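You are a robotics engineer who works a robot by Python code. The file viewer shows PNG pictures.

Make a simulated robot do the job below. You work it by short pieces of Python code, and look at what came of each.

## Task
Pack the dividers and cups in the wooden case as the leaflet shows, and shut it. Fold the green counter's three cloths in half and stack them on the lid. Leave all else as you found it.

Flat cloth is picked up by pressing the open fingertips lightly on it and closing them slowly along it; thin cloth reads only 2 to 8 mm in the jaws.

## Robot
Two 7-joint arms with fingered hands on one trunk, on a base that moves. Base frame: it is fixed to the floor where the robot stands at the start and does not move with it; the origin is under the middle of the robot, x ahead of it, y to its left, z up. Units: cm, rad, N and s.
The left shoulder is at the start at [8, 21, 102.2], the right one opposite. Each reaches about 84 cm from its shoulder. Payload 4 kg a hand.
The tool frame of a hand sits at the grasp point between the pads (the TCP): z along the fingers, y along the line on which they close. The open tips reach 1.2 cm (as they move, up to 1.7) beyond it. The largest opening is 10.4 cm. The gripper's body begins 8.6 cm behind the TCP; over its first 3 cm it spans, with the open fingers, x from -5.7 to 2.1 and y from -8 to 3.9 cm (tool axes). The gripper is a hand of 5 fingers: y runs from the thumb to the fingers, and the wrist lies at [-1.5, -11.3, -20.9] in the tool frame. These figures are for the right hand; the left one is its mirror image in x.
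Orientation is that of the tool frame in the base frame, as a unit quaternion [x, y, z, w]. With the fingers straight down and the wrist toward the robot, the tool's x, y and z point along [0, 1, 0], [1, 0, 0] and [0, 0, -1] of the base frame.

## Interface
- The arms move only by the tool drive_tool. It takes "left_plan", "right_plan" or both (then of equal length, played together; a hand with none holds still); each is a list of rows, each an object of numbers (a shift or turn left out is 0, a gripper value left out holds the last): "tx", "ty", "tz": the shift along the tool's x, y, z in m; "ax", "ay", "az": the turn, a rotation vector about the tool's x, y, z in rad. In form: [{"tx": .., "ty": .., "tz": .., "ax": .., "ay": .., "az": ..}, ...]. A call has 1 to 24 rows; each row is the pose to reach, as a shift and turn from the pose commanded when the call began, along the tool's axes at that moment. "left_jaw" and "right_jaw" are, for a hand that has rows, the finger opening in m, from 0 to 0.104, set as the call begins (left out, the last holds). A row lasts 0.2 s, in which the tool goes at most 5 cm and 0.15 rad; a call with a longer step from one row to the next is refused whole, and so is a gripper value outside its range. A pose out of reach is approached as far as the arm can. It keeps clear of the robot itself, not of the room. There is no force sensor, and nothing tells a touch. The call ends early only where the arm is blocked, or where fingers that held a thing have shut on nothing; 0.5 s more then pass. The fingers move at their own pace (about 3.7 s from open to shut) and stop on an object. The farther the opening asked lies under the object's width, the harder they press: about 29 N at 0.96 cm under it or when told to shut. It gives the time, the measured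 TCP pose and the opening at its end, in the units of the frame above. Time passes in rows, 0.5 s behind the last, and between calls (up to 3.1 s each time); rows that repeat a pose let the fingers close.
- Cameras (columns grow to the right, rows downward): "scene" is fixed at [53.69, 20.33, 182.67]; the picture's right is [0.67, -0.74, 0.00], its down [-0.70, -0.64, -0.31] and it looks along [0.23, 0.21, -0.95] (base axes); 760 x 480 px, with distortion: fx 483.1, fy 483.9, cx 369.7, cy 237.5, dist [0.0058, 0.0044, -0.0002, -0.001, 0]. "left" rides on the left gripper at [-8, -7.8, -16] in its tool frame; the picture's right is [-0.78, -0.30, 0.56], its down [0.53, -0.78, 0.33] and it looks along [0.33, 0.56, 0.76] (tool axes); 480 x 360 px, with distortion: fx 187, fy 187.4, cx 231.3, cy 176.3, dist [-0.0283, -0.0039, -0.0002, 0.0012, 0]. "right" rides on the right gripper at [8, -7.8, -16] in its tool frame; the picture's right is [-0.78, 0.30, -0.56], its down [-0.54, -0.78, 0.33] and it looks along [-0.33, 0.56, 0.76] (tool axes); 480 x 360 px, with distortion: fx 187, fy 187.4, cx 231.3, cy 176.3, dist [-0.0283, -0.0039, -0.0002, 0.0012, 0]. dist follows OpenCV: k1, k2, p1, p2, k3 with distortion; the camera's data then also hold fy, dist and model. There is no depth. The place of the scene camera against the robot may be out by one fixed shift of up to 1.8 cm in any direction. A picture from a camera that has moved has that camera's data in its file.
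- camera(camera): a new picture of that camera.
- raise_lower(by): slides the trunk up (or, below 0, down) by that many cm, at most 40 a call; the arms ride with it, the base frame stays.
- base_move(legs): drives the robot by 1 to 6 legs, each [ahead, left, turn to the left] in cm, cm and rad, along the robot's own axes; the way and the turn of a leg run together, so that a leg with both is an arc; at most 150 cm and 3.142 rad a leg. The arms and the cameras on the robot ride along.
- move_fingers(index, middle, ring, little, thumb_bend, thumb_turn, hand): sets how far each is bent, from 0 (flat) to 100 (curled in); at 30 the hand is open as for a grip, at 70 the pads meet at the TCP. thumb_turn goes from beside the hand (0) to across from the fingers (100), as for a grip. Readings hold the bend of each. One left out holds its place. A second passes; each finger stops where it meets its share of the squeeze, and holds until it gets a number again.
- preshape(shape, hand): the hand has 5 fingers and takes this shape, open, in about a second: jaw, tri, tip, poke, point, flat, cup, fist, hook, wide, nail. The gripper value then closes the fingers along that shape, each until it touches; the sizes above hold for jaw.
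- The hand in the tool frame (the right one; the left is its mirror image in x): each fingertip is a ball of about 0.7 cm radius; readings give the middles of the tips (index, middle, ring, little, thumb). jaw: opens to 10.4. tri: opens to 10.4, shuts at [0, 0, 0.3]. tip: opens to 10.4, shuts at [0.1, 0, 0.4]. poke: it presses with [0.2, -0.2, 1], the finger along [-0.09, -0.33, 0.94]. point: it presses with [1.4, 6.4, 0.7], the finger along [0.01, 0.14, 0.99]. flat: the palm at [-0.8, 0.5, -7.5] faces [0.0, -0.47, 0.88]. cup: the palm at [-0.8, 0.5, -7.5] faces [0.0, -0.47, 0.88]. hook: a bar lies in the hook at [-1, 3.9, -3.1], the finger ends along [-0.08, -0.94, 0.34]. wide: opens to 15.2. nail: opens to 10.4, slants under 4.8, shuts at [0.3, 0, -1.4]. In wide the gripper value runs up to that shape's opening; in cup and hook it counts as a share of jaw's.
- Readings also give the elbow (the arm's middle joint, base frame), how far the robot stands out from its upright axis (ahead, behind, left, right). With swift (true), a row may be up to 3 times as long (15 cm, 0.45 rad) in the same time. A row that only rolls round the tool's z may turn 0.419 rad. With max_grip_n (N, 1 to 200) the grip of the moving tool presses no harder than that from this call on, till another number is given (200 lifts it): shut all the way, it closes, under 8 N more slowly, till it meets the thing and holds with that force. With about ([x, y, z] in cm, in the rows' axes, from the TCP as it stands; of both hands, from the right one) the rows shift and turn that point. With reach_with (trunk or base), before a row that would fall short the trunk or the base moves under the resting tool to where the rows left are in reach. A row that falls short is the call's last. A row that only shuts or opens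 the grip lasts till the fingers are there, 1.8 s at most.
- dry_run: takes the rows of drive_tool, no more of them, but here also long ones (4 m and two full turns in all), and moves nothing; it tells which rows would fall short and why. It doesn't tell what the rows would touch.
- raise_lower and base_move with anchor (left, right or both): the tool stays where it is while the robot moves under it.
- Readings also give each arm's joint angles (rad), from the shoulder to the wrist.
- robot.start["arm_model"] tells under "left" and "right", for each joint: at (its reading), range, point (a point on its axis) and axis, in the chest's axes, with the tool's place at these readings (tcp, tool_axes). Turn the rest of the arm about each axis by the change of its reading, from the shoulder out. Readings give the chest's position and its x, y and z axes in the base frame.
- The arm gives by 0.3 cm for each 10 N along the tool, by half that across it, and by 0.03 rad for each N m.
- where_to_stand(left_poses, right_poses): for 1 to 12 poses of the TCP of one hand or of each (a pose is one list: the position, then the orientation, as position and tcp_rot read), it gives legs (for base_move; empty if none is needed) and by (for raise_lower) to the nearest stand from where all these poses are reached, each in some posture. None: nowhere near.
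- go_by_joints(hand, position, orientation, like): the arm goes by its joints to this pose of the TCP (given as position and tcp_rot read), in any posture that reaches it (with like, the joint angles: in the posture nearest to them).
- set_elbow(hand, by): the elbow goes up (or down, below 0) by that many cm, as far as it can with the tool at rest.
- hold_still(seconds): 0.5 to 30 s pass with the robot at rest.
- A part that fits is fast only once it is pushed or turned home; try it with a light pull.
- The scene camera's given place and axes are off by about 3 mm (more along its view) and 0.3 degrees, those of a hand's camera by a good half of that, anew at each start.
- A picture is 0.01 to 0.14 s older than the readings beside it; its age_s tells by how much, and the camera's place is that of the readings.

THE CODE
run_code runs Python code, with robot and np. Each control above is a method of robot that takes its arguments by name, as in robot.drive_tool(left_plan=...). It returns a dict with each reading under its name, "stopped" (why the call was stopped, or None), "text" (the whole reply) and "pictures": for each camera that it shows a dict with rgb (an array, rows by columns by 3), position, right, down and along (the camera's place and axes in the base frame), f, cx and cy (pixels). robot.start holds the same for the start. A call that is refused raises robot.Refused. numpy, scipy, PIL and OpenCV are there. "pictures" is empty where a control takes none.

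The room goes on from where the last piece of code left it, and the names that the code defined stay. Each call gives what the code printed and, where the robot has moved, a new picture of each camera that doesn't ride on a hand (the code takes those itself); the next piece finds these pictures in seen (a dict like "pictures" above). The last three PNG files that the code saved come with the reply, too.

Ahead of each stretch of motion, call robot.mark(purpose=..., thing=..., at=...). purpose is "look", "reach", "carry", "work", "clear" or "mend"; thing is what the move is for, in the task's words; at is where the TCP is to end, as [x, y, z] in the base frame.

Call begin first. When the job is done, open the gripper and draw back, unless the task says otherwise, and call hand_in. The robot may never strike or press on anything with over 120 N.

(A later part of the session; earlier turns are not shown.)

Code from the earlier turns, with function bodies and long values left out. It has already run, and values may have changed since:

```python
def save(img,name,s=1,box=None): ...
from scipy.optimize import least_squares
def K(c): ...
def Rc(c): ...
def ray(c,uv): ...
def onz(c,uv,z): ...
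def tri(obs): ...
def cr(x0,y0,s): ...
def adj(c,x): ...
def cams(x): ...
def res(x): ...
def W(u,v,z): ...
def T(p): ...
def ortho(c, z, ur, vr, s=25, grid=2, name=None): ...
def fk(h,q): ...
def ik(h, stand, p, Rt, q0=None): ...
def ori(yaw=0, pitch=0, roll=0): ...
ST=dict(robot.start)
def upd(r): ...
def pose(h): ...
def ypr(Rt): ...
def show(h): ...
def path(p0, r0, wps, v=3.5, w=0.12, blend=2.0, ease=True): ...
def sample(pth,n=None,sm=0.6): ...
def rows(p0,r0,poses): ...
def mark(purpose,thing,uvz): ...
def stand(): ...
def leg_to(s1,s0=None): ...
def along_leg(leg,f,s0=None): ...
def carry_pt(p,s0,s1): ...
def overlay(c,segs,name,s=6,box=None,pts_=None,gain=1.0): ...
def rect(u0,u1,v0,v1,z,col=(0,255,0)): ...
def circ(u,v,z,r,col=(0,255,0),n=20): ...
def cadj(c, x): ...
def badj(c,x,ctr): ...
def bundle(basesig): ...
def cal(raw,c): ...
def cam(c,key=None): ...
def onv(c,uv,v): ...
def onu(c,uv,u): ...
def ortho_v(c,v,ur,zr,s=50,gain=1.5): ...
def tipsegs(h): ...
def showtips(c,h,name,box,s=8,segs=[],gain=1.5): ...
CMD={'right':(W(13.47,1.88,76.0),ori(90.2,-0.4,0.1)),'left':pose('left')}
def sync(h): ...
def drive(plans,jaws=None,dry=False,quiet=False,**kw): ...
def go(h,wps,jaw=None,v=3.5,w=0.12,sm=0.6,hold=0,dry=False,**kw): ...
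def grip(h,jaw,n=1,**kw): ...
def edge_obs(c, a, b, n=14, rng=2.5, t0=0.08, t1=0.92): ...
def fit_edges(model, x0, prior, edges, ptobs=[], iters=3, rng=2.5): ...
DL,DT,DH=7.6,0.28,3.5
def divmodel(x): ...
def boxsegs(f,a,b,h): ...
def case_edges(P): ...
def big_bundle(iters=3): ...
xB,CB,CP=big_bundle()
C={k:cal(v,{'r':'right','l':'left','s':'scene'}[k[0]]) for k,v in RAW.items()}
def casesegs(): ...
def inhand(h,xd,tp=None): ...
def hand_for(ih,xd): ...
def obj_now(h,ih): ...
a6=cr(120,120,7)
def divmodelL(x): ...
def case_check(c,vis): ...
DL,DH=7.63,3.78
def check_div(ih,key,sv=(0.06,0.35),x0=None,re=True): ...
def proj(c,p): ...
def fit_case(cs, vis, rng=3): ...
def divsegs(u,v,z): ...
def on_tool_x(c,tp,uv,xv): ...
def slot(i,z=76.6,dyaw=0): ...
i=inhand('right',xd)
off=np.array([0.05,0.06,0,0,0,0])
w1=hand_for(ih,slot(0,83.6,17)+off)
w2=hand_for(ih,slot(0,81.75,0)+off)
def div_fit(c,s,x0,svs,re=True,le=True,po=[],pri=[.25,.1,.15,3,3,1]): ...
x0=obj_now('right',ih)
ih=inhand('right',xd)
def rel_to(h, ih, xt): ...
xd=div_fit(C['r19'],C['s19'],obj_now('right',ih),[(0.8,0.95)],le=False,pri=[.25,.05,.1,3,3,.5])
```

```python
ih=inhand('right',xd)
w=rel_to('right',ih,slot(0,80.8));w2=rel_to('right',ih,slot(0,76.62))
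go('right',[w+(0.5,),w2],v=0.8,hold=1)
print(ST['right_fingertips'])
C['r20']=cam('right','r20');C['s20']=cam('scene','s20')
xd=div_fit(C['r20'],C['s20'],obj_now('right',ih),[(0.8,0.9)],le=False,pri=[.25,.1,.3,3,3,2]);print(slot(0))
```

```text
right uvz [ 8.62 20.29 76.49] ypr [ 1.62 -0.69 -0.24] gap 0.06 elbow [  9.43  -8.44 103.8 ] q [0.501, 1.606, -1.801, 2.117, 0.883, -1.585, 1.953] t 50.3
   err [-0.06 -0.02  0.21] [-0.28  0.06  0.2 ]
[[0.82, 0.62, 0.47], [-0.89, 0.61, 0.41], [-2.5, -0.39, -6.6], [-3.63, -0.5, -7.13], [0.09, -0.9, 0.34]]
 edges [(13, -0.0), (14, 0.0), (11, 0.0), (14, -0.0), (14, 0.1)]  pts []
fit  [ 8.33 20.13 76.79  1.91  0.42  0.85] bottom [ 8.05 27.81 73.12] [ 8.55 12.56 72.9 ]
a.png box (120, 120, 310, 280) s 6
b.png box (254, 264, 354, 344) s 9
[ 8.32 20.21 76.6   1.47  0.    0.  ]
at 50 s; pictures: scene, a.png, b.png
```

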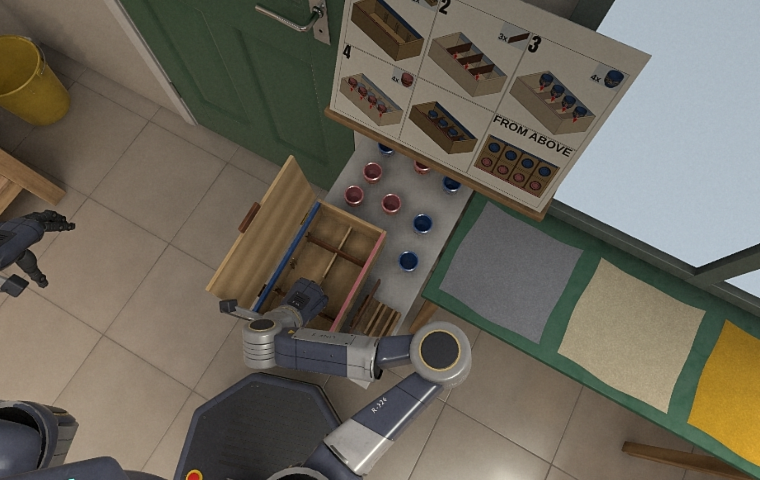

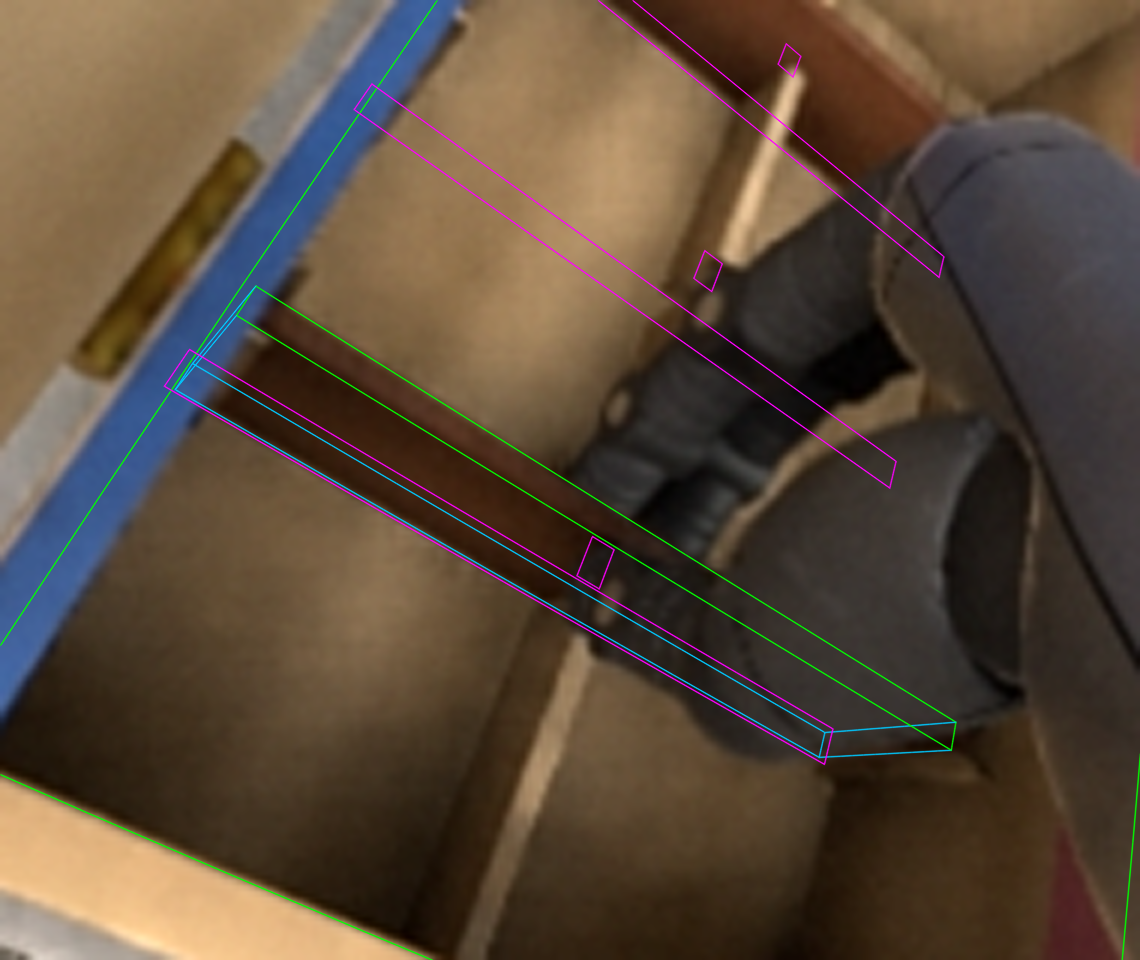

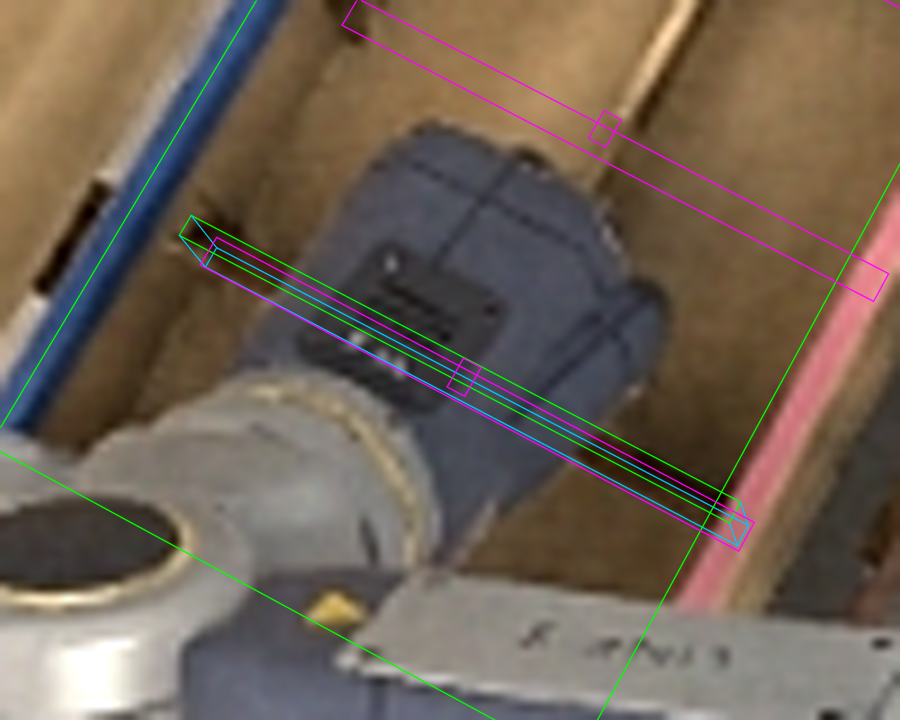

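```python
mark('clear','second divider',(8.6,20.2,84))
grip('right',1.6)
p=T(CMD['right'][0]);r=CMD['right'][1]
mark('reach','third divider',(13.5,8.3,84.5))
go('right',[(p+[0,-0.1,3],r,1.5),(p+[0.5,-1,8],ori(10,0,2)),((13.5,7.5,84.5),ori(90,15,6))],hold=1)
C['r21']=cam('right','r21');C['s21']=cam('scene','s21')
CP['vc']-=0.3
fit_case([C['s21'],C['r21']],[{'fo':(.05,.95),'ni':(.1,.9),'no':(.5,.95),'bo':(.05,.95),'bl':(.05,.95),'po':(.03,.2),'pi':(.03,.2)},{'no':(.05,.95),'ni':(.05,.95),'bl':(.03,.6),'po':(.03,.3),'pi':(.03,.3),'nr':(.1,.8)}])
sg=casesegs()+divsegs(13.5,8.57,76.47)+boxsegs(divmodel(slot(0)),DT,DL,DH)+boxsegs(divmodel(slot(2)),DT,DL,DH)
showtips(C['r21'],'right','a.png',(100,60,340,300),5,sg);overlay(C['s21'],sg,'b.png',6,(240,190,420,370),gain=1.5);
```

```text
right uvz [ 8.58 20.27 76.29] ypr [ 1.62 -0.94 -0.28] gap 1.78 elbow [  9.43  -8.44 103.7 ] q [0.501, 1.604, -1.805, 2.117, 0.881, -1.583, 1.955] t 51.8
   err [-0.11 -0.04  0.01] [-0.03  0.01  0.2 ]
right uvz [13.42  7.42 84.54] ypr [90.02 15.17  5.77] gap 1.53 elbow [ -6.5  -26.42  94.1 ] q [1.333, 1.314, -1.351, 1.665, 2.136, -1.361, -0.965] t 55.9
   err [-0.08 -0.08  0.04] [-0.17 -0.23 -0.04]
 edges [(14, 0.1), (14, -0.0), (14, 0.1), (14, -0.2), (14, 0.3), (14, 0.1), (14, 0.2), (14, 0.0), (14, -0.1), (14, -0.2), (14, -0.5), (14, 0.1), (14, -0.0)]  pts []
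case [15.55 20.11  1.75]
a.png box (100, 60, 340, 300) s 5
b.png box (240, 190, 420, 370) s 6
at 56 s; pictures: scene, a.png, b.png
```

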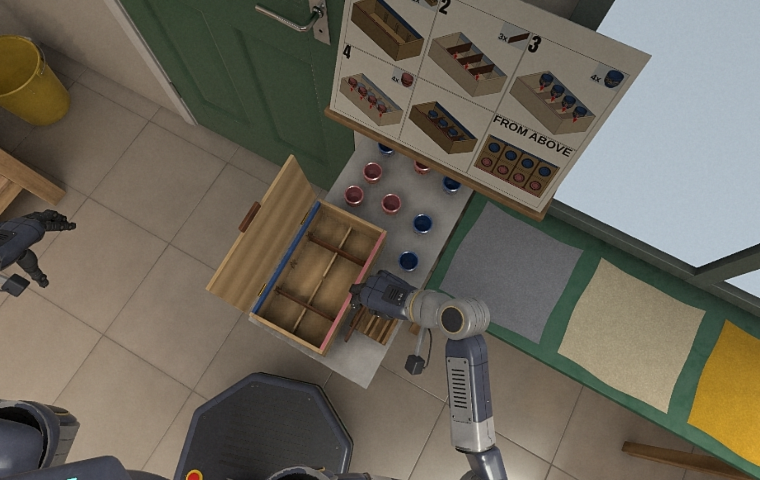

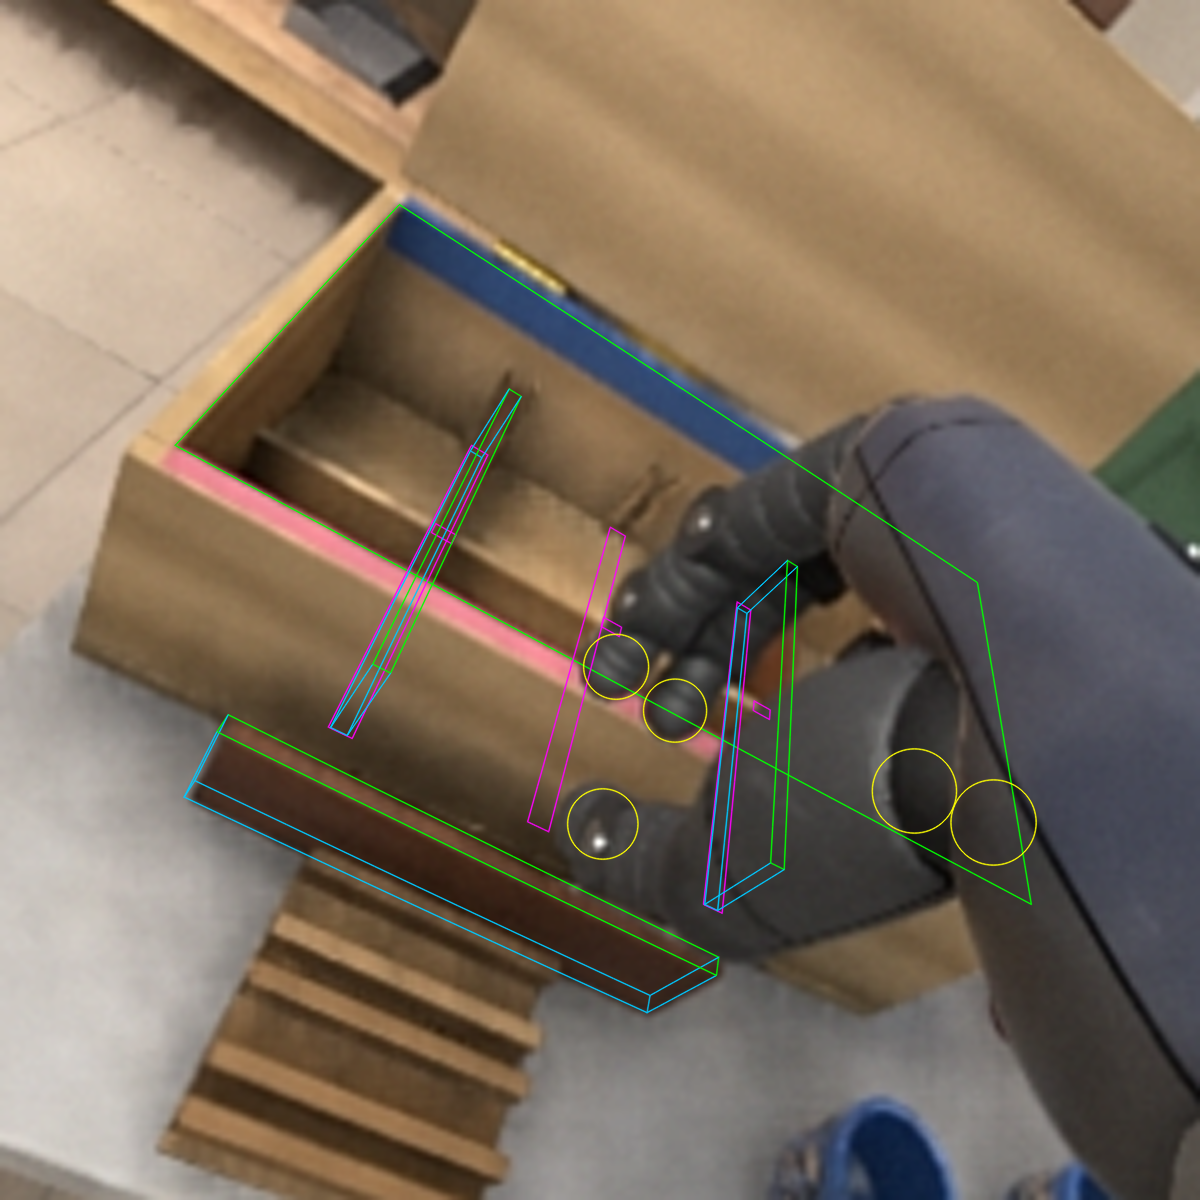

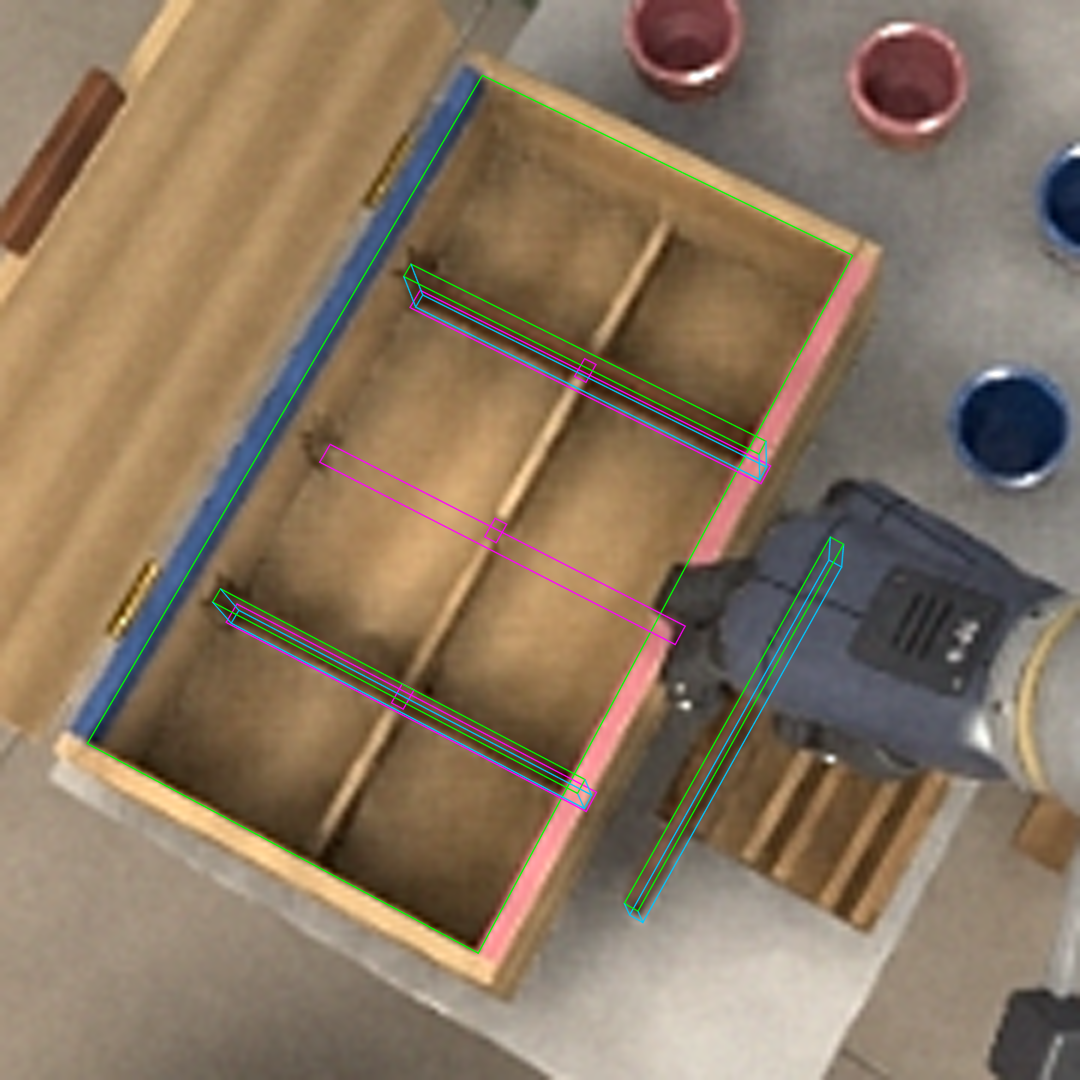

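```python
b=cr(240,190,6);pp=T(pose('right')[0]);print(pp,ST['right_fingertips'])
for n,q in dict(mid=(672,572),mid2=(660,600),idx=(663,680),idx2=(680,712),knuckle=(722,650),thumb=(775,735)).items():
    print(n,[T(onz(C['s21'],b(*q),z))-pp for z in(86.5,88.5,92)])
save(np.clip(C['s21']['rgb']*2.2,0,255).astype('u1'),'a.png',14,(340,260,420,330))
```

```text
[13.42  7.42 84.54] [[0.9, 1.58, 0.34], [-0.84, 1.5, 0.42], [-2.46, -0.72, -5.49], [-3.64, -0.82, -6.17], [-0.04, -1.65, 0.28]]
mid [array([1.93, 4.46, 1.96]), array([1.57, 4.18, 3.96]), array([0.95, 3.67, 7.46])]
mid2 [array([0.91, 4.34, 1.96]), array([0.58, 4.06, 3.96]), array([-0.01,  3.56,  7.46])]
idx [array([-1.37,  2.92,  1.96]), array([-1.65,  2.67,  3.96]), array([-2.16,  2.22,  7.46])]
idx2 [array([-2.01,  1.91,  1.96]), array([-2.29,  1.67,  3.96]), array([-2.77,  1.26,  7.46])]
knuckle [array([0.45, 1.71, 1.96]), array([0.12, 1.48, 3.96]), array([-0.45,  1.08,  7.46])]
thumb [array([-1.16, -1.19,  1.96]), array([-1.45, -1.36,  3.96]), array([-1.96, -1.66,  7.46])]
at 56 s; pictures: a.png
```

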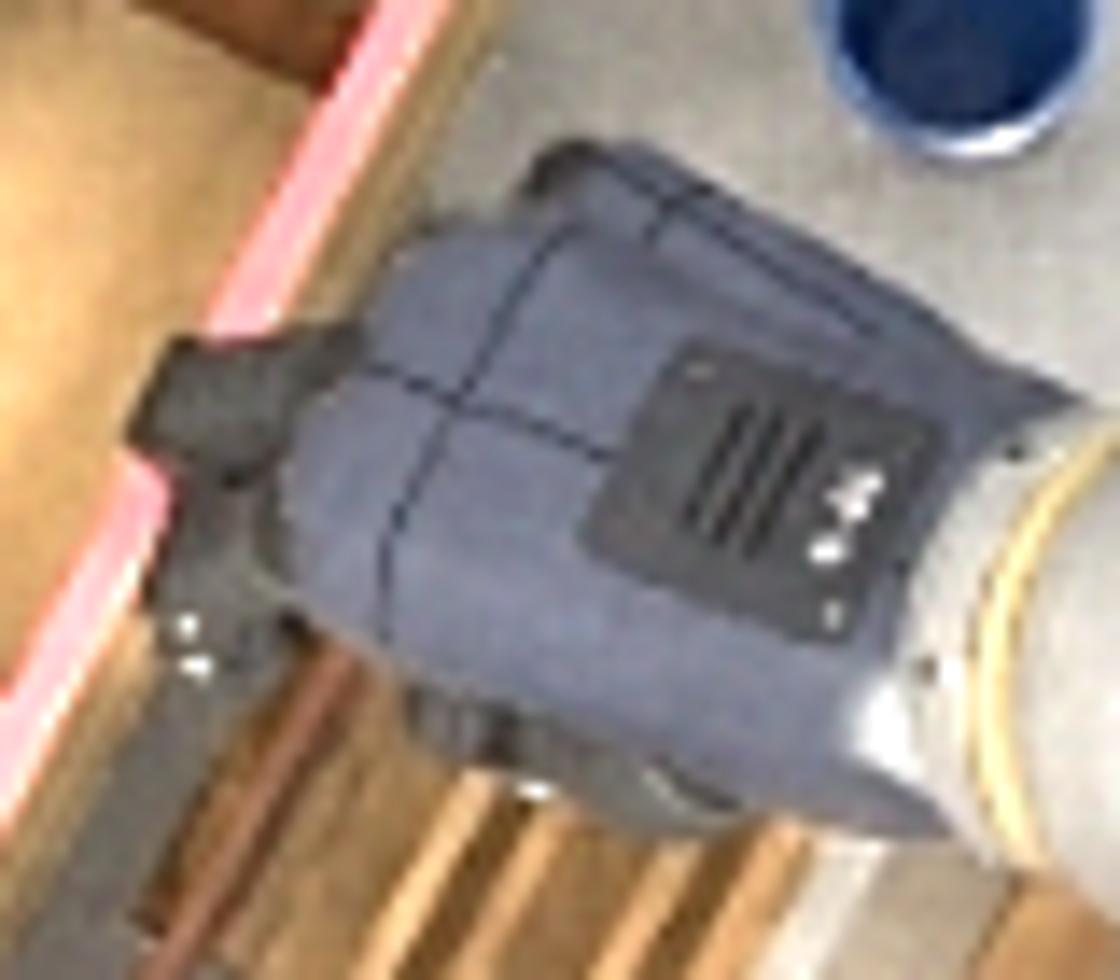

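```python
mark('reach','third divider',(14.6,8.25,76.0))
upd(robot.preshape(shape='tip',hand='right'));print(ST['right_fingertips'],ST['right_bend'])
go('right',[((14.6,8.1,83),ori(90,15,6))],jaw=1.5,v=0.15,max_grip_n=200)
print(ST['right_fingertips'],ST['right_bend'])
C['r22']=cam('right','r22');C['s22']=cam('scene','s22');show('right')
showtips(C['r22'],'right','a.png',(130,100,330,280),6,divsegs(13.5,8.57,76.47))
save(np.clip(C['s22']['rgb']*2.2,0,255).astype('u1'),'b.png',12,(340,260,420,330))
```

```text
[[0.1, 5.76, 0.32], [-0.91, -0.42, -4.23], [-2.46, -0.72, -5.49], [-3.64, -0.82, -6.17], [0.05, -5.92, 0.21]] [32.0, 91.0, 95.0, 96.0, 33.0, 97.0]
right uvz [14.51  8.02 83.01] ypr [89.78 15.03  5.81] gap 1.39 elbow [ -5.76 -25.88  93.8 ] q [1.3, 1.299, -1.382, 1.625, 2.115, -1.333, -0.995] t 61.6
   err [-0.09 -0.08  0.01] [-0.06 -0.25  0.21]
[[0.08, 1.37, 0.37], [-0.83, -0.43, -4.68], [-2.46, -0.72, -5.49], [-3.64, -0.82, -6.17], [-0.01, -1.57, 0.28]] [64.0, 93.0, 95.0, 96.0, 65.0, 100.0]
right uvz [14.51  8.02 83.01] ypr [89.78 15.03  5.81] gap 1.39 elbow [ -5.76 -25.88  93.8 ] q [1.3, 1.299, -1.382, 1.625, 2.115, -1.333, -0.995] t 61.6
a.png box (130, 100, 330, 280) s 6
at 62 s; pictures: scene, a.png, b.png
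```

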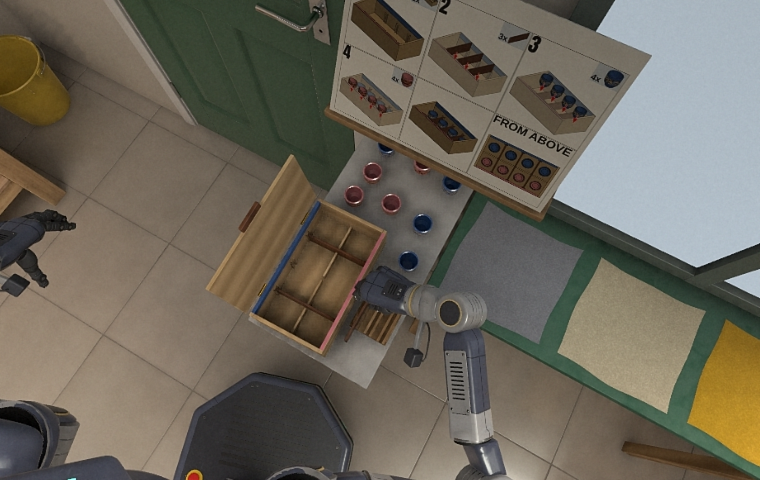

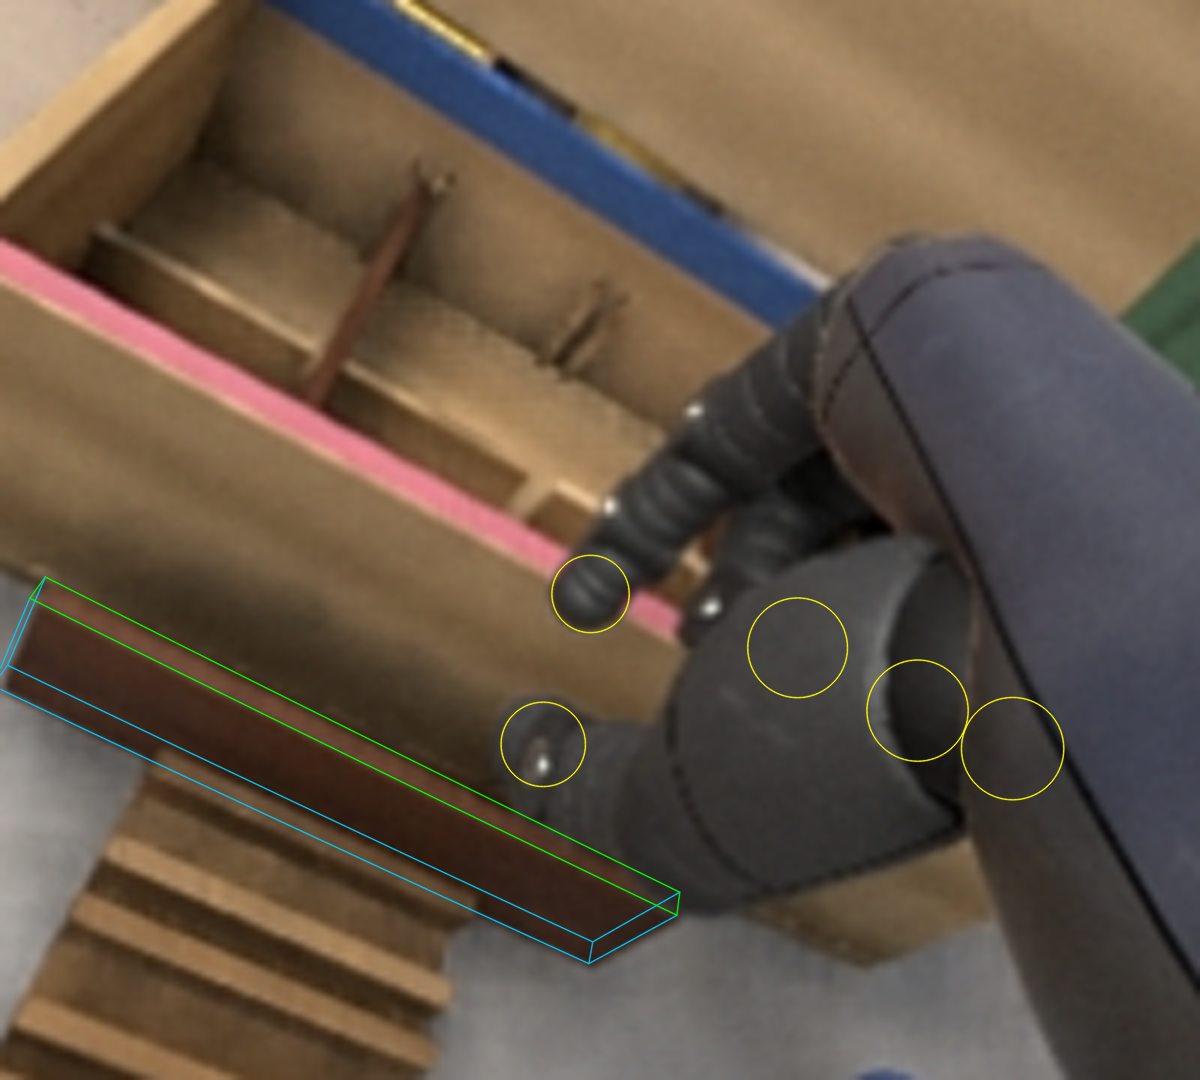

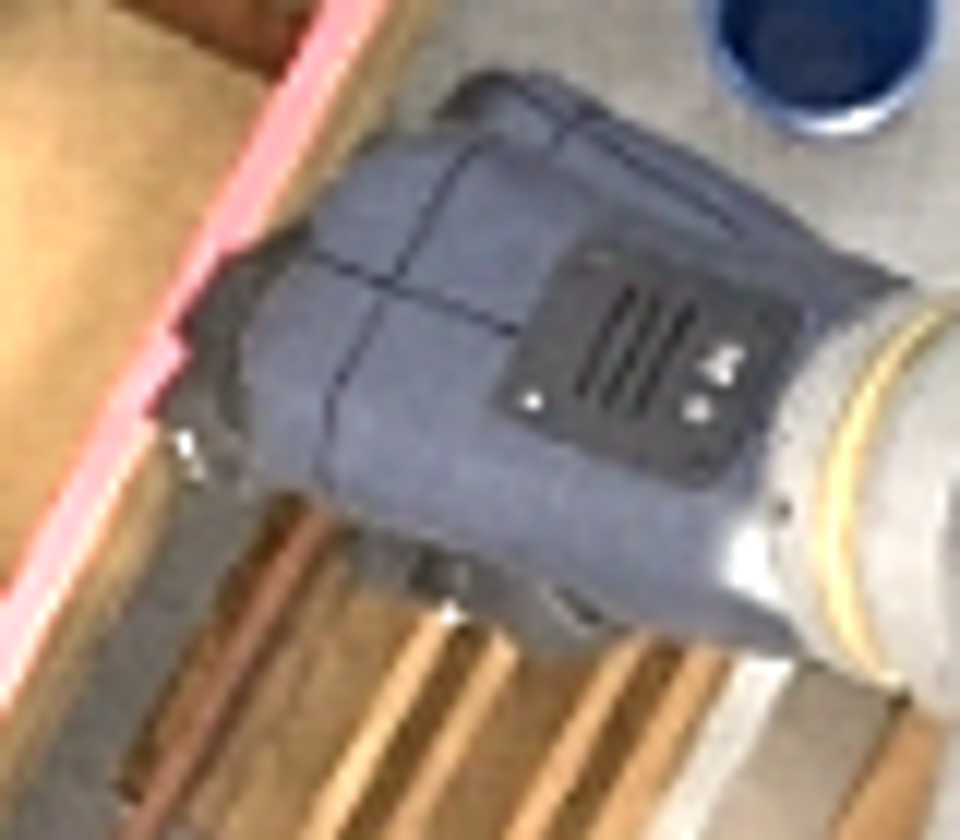

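```python
b=cr(340,260,12);a=cr(130,100,6);pp=T(pose('right')[0])
for n,q in dict(mid=(178,322),mid2=(215,262),idx=(147,410)).items():
    print(n,[T(onz(C['s22'],b(*q),z))-pp for z in(84.5,86,88,90)])
for n,q in dict(midcap=(710,608),midout=(680,632),DIP=(609,506),PIP=(695,411)).items():
    print(n,[on_tool_x(C['r22'],pose('right'),a(*q),xv) for xv in(-0.8,-0.4,0,0.5,1.0)])
print(tri([(C['r22'],a(710,608)),(C['s22'],b(185,445))]), )
for q1,q2 in[((609,506),(195,468)),((695,411),(184,440))]:
    p,e=tri([(C['r22'],a(*q1)),(C['s22'],b(*q2))]);print(pose('right')[1].inv().apply(p-pose('right')[0]),e)
```

```text
mid [array([1.21, 3.5 , 1.49]), array([0.94, 3.29, 2.99]), array([0.58, 3.02, 4.99]), array([0.23, 2.74, 6.99])]
mid2 [array([2.42, 3.46, 1.49]), array([2.14, 3.25, 2.99]), array([1.76, 2.98, 4.99]), array([1.37, 2.71, 6.99])]
idx [array([-0.37,  3.21,  1.49]), array([-0.61,  3.01,  2.99]), array([-0.93,  2.74,  4.99]), array([-1.26,  2.47,  6.99])]
midcap [array([-0.8 ,  0.88, -2.23]), array([-0.4 ,  0.47, -2.87]), array([ 0.  ,  0.07, -3.5 ]), array([ 0.5 , -0.44, -4.3 ]), array([ 1.  , -0.95, -5.1 ])]
midout [array([-0.8 ,  0.59, -1.54]), array([-0.4 ,  0.2 , -2.21]), array([ 0.  , -0.19, -2.88]), array([ 0.5 , -0.68, -3.72]), array([ 1.  , -1.17, -4.55])]
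DIP [array([-0.8 ,  4.88,  2.88]), array([-0.4 ,  4.29,  2.01]), array([-0.  ,  3.7 ,  1.14]), array([0.5 , 2.96, 0.05]), array([ 1.  ,  2.22, -1.05])]
PIP [array([-0.8 ,  6.48,  0.51]), array([-0.4 ,  5.82, -0.25]), array([ 0.  ,  5.15, -1.02]), array([ 0.5 ,  4.32, -1.97]), array([ 1.  ,  3.49, -2.93])]
(array([66.41, 35.83, 84.2 ]), [array([-8.1, -7.9]), array([ 4.9, -3.4])])
[ 0.94  2.33 -0.89] [array([-0.1, -0. ]), array([ 0., -0.])]
[ 1.28  3.07 -3.41] [array([-0.2, -0.1]), array([ 0.1, -0.1])]
at 62 s; pictures: none, as the robot has not moved
```

```python
go('right',[((14.65,8.2,80),ori(90,18,6),1.5),((14.65,8.28,75.95),ori(90,18,6),1.0)],hold=1)
C['r23']=cam('right','r23');C['s23']=cam('scene','s23');show('right')
showtips(C['r23'],'right','a.png',(100,60,340,290),5,divsegs(13.5,8.57,76.47)+casesegs())
```

```text
right uvz [14.54  8.14 75.94] ypr [89.92 17.62  5.86] gap 1.39 elbow [ -7.37 -24.88  89.5 ] q [1.33, 1.136, -1.494, 1.562, 2.037, -1.286, -1.159] t 63.4
   err [-0.11 -0.14 -0.01] [ 0.37 -0.17  0.11]
right uvz [14.54  8.14 75.94] ypr [89.92 17.62  5.86] gap 1.39 elbow [ -7.37 -24.88  89.5 ] q [1.33, 1.136, -1.494, 1.562, 2.037, -1.286, -1.159] t 63.4
a.png box (100, 60, 340, 290) s 5
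at 63 s; pictures: scene, a.png
```

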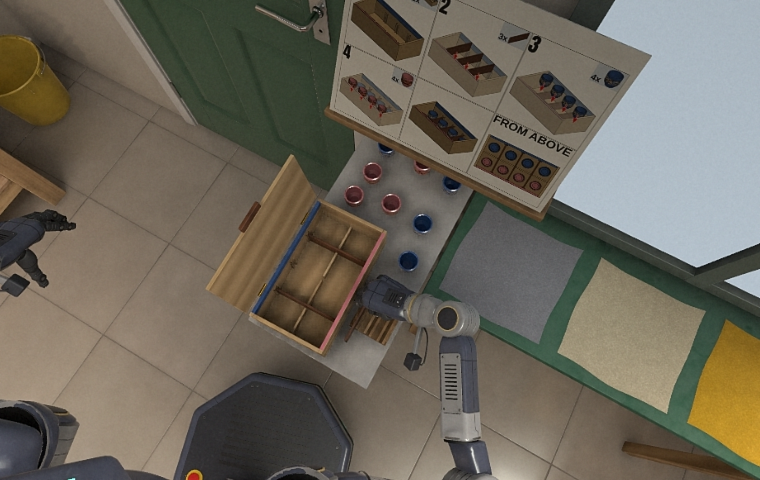

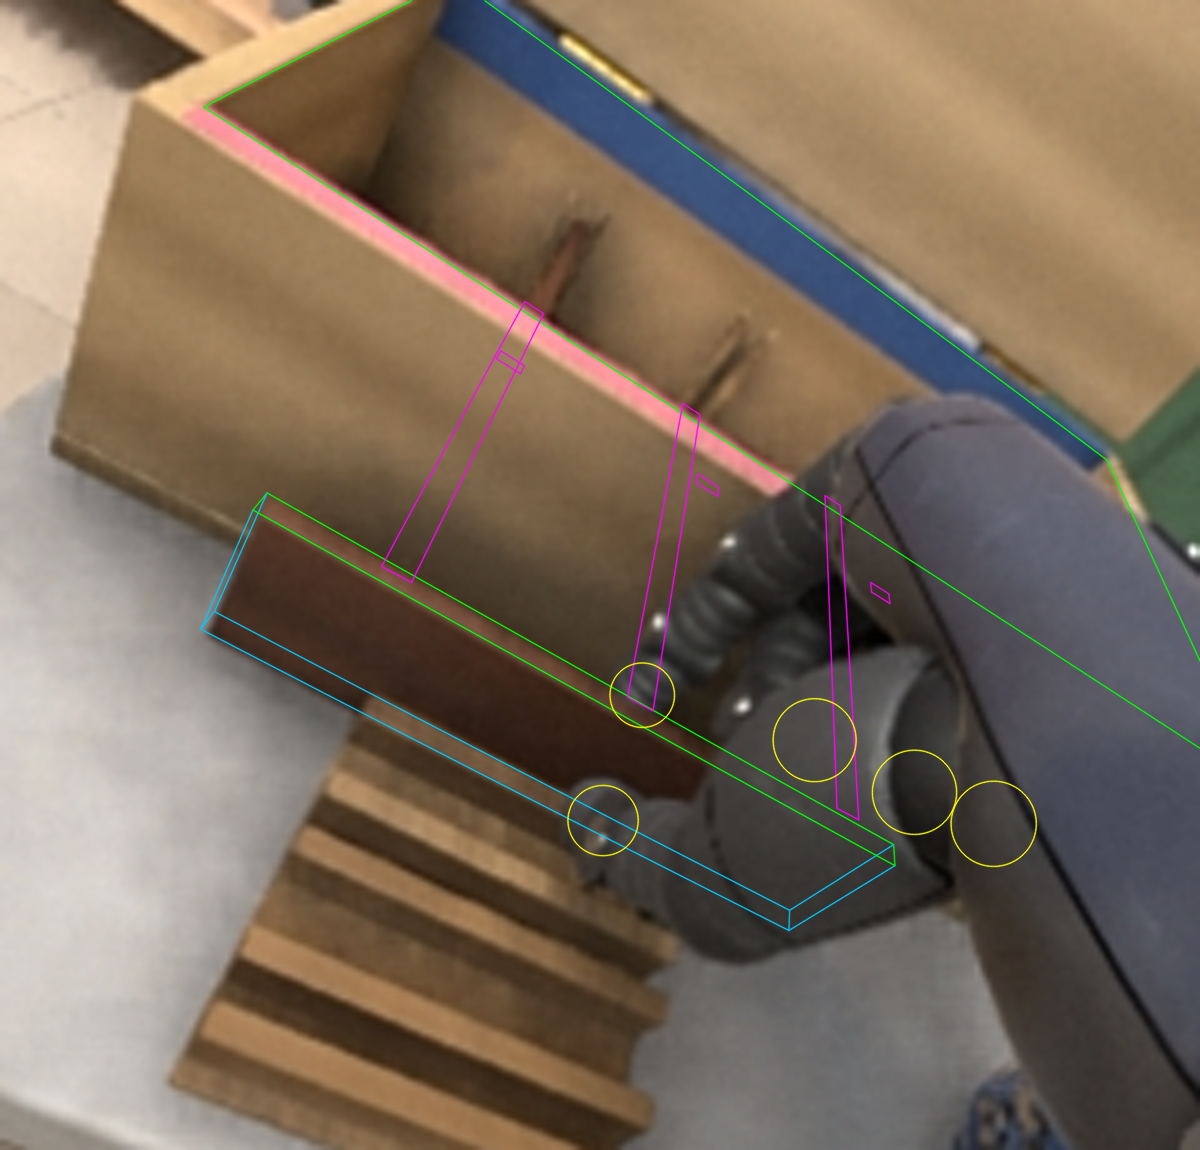

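```python
go('right',[((14.65,8.38,75.95),ori(90,18,6))],jaw=0,v=0.1,hold=4,max_grip_n=7)
print(ST['right_fingertips'])
C['r24']=cam('right','r24')
showtips(C['r24'],'right','c.png',(120,120,300,280),5,divsegs(13.6,8.57,76.47))
```

```text
right uvz [14.57  8.25 76.02] ypr [89.8  17.49  5.89] gap 0.0 elbow [ -7.25 -24.8   89.5 ] q [1.328, 1.138, -1.492, 1.564, 2.037, -1.285, -1.155] t 65.6
   err [-0.08 -0.13  0.07] [ 0.49 -0.18  0.25]
[[0.22, 0.5, 0.35], [-0.73, -0.29, -5.81], [-2.49, -0.64, -6.53], [-3.73, -0.58, -7.03], [0.05, -1.03, 0.32]]
c.png box (120, 120, 300, 280) s 5
at 66 s; pictures: scene, c.png
```

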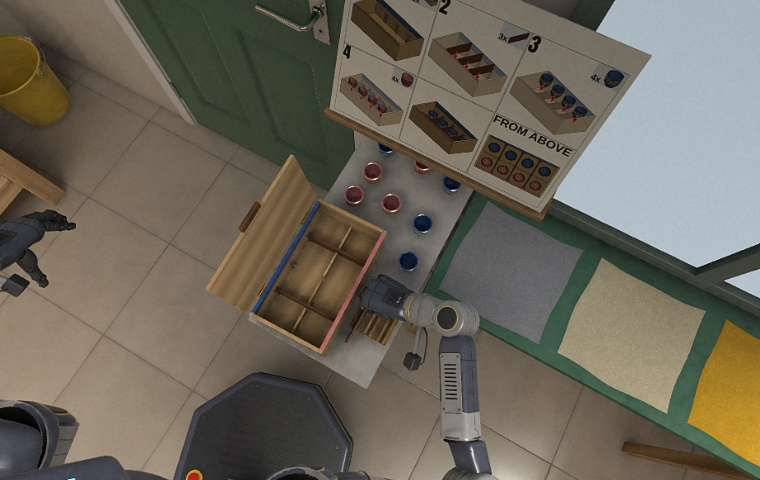

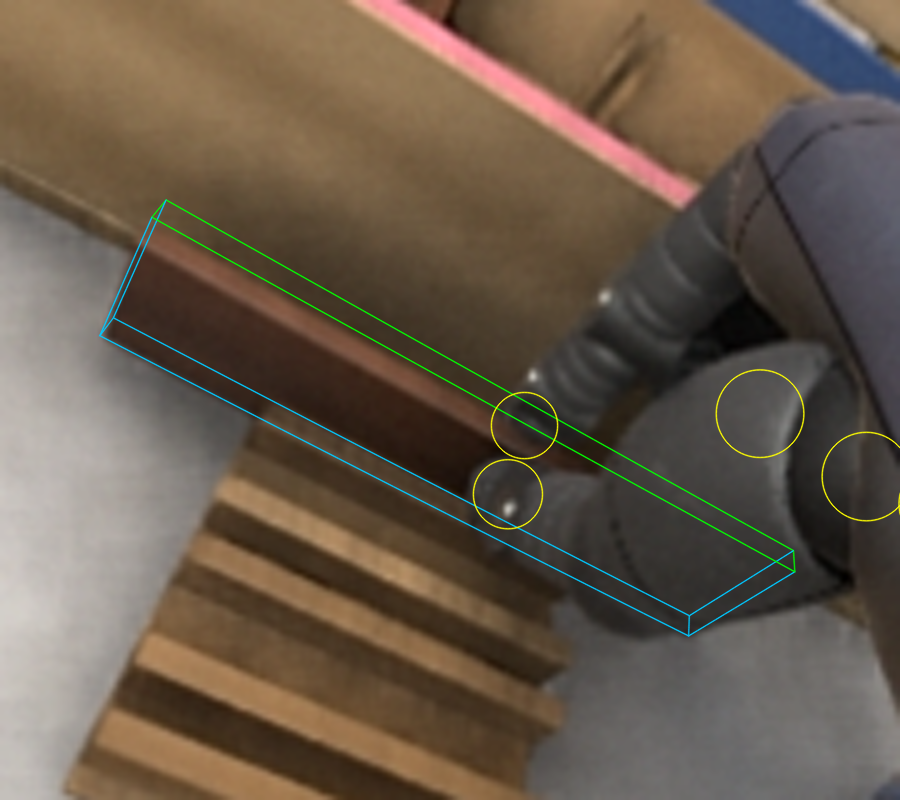

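```python
mark('carry','third divider',(15.6,19.0,76.3))
wp=[((14.65,8.0,78.3),ori(90,17,6),0.9),((14.6,7.3,85.5),ori(88,12,6)),((15.2,13,86.3),ori(50,5,6)),((16.1,19.1,85.7),ori(22,2,6))]
go('right',wp,hold=1)
print(ST['right_fingertips'])
C['r25']=cam('right','r25');C['s25']=cam('scene','s25')
save(np.clip(C['r25']['rgb']*1.6,0,255).astype('u1'),'a.png',7,(120,120,310,280))
save(np.clip(C['s25']['rgb']*1.6,0,255).astype('u1'),'b.png',11,(270,225,370,305))
```

```text
right uvz [16.02 19.04 85.82] ypr [21.92  2.39  5.88] gap 0.0 elbow [  3.52 -18.95 107.6 ] q [0.902, 1.756, -1.52, 2.032, 1.164, -1.138, 1.223] t 69.3
   err [-0.08 -0.06  0.12] [-0.39 -0.13  0.04]
[[0.17, 0.42, 0.38], [-0.81, -0.26, -5.85], [-2.51, -0.42, -6.61], [-3.67, -0.5, -7.06], [0.02, -1.07, 0.26]]
at 69 s; pictures: scene, a.png, b.png
```

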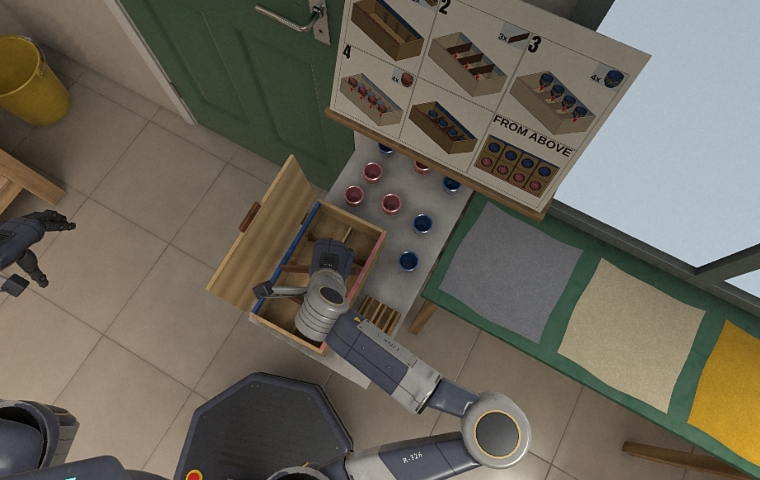

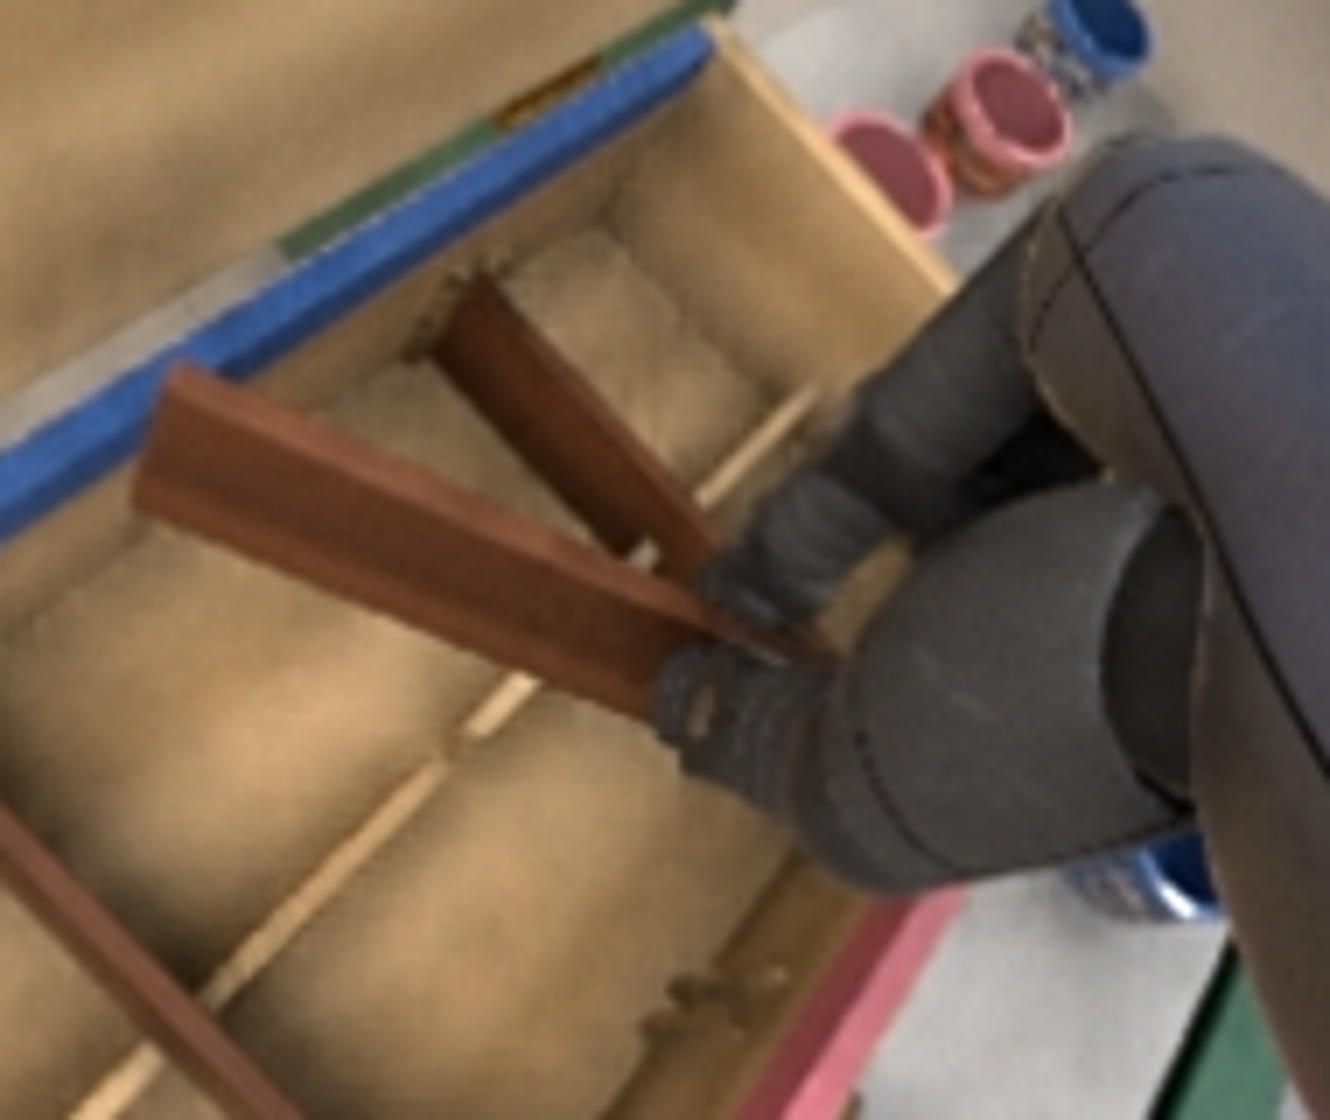

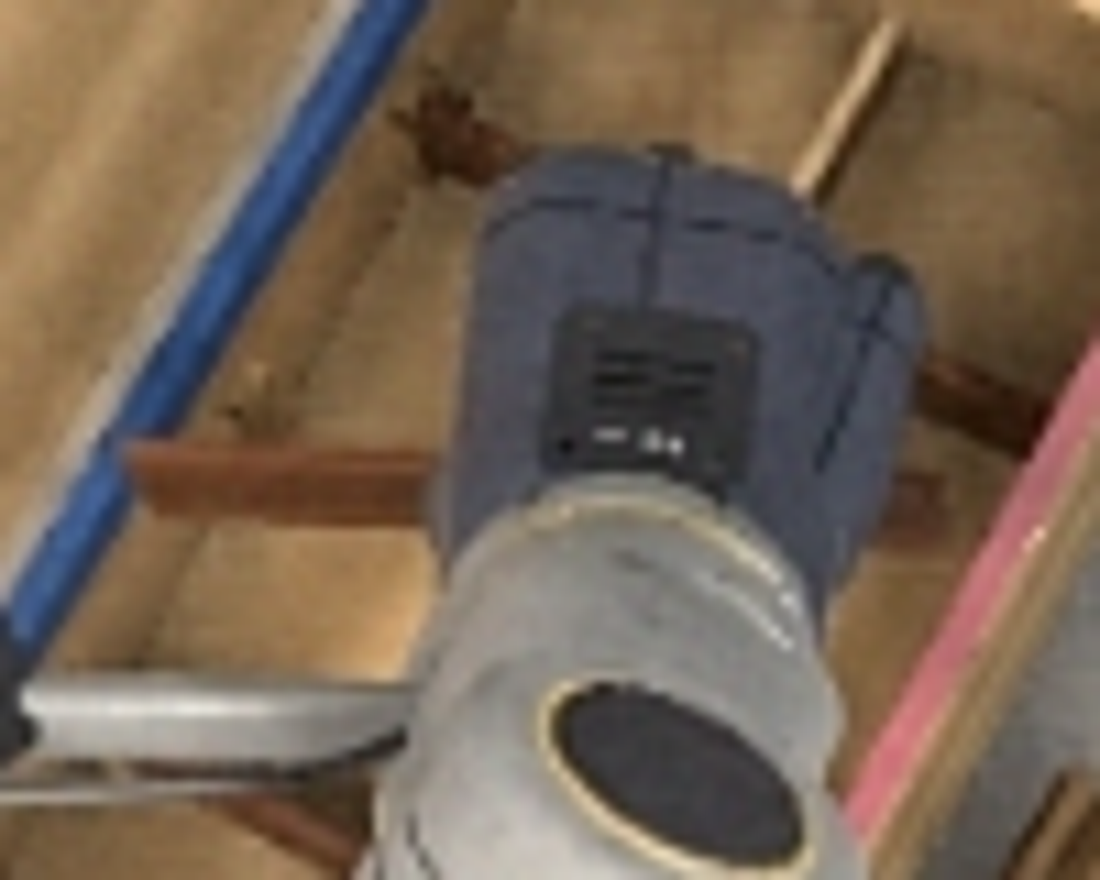

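```python
b=cr(270,225,11)
po=[(C['r25'],(DT,DL,0),a6(180,361)),(C['r25'],(-DT,DL,0),a6(165,392)),(C['r25'],(-DT,DL,-DH),a6(131,508)),(C['s25'],(DT,DL,0),b(122,440)),(C['s25'],(-DT,DL,-DH),b(158,514)),(C['s25'],(-DT,-DL,-DH),b(950,546))]
x0=np.array([15.4,20,86.1,26,0,0])
x1=least_squares(lambda x:np.r_[np.concatenate([proj(c,divmodel(x)(p))-uv for c,p,uv in po]),(x-x0)/[1,1,.5,8,8,5]],x0).x;print(x1)
xd=div_fit(C['r25'],C['s25'],x1,[(0.08,0.3),(0.93,0.98)],re=False,po=po,pri=[.3,.3,.3,3,3,3])
ih=inhand('right',xd);print(ih[0],ih[1].as_euler('ZYX',degrees=True))
w2=hand_for(ih,slot(1,81.75,0)+off);print(np.array(w2[0]),ypr(w2[1]))
```

```text
[15.39 19.72 86.13 26.97  0.95 -0.29]
 edges [(14, -0.1), (10, 0.1), (14, -0.1), (13, -0.2), (14, 0.3), (14, 0.1), (14, -0.1)]  pts [[-0.2, -0.4], [-1.0, 0.2], [-0.5, -0.0], [0.2, -0.3], [-0.0, 0.7], [0.2, 0.9]]
fit  [15.28 19.71 86.21 26.31  1.42 -0.67] bottom [11.83 26.46 82.34] [18.6  12.79 82.52]
a.png box (120, 120, 310, 280) s 6
b.png box (267, 227, 367, 307) s 9
[ 0.94 -0.42 -0.31] [ 86.02  -4.23 173.63]
[16.   19.26 81.36] [-2.69  3.75  6.66]
at 69 s; pictures: a.png, b.png
```

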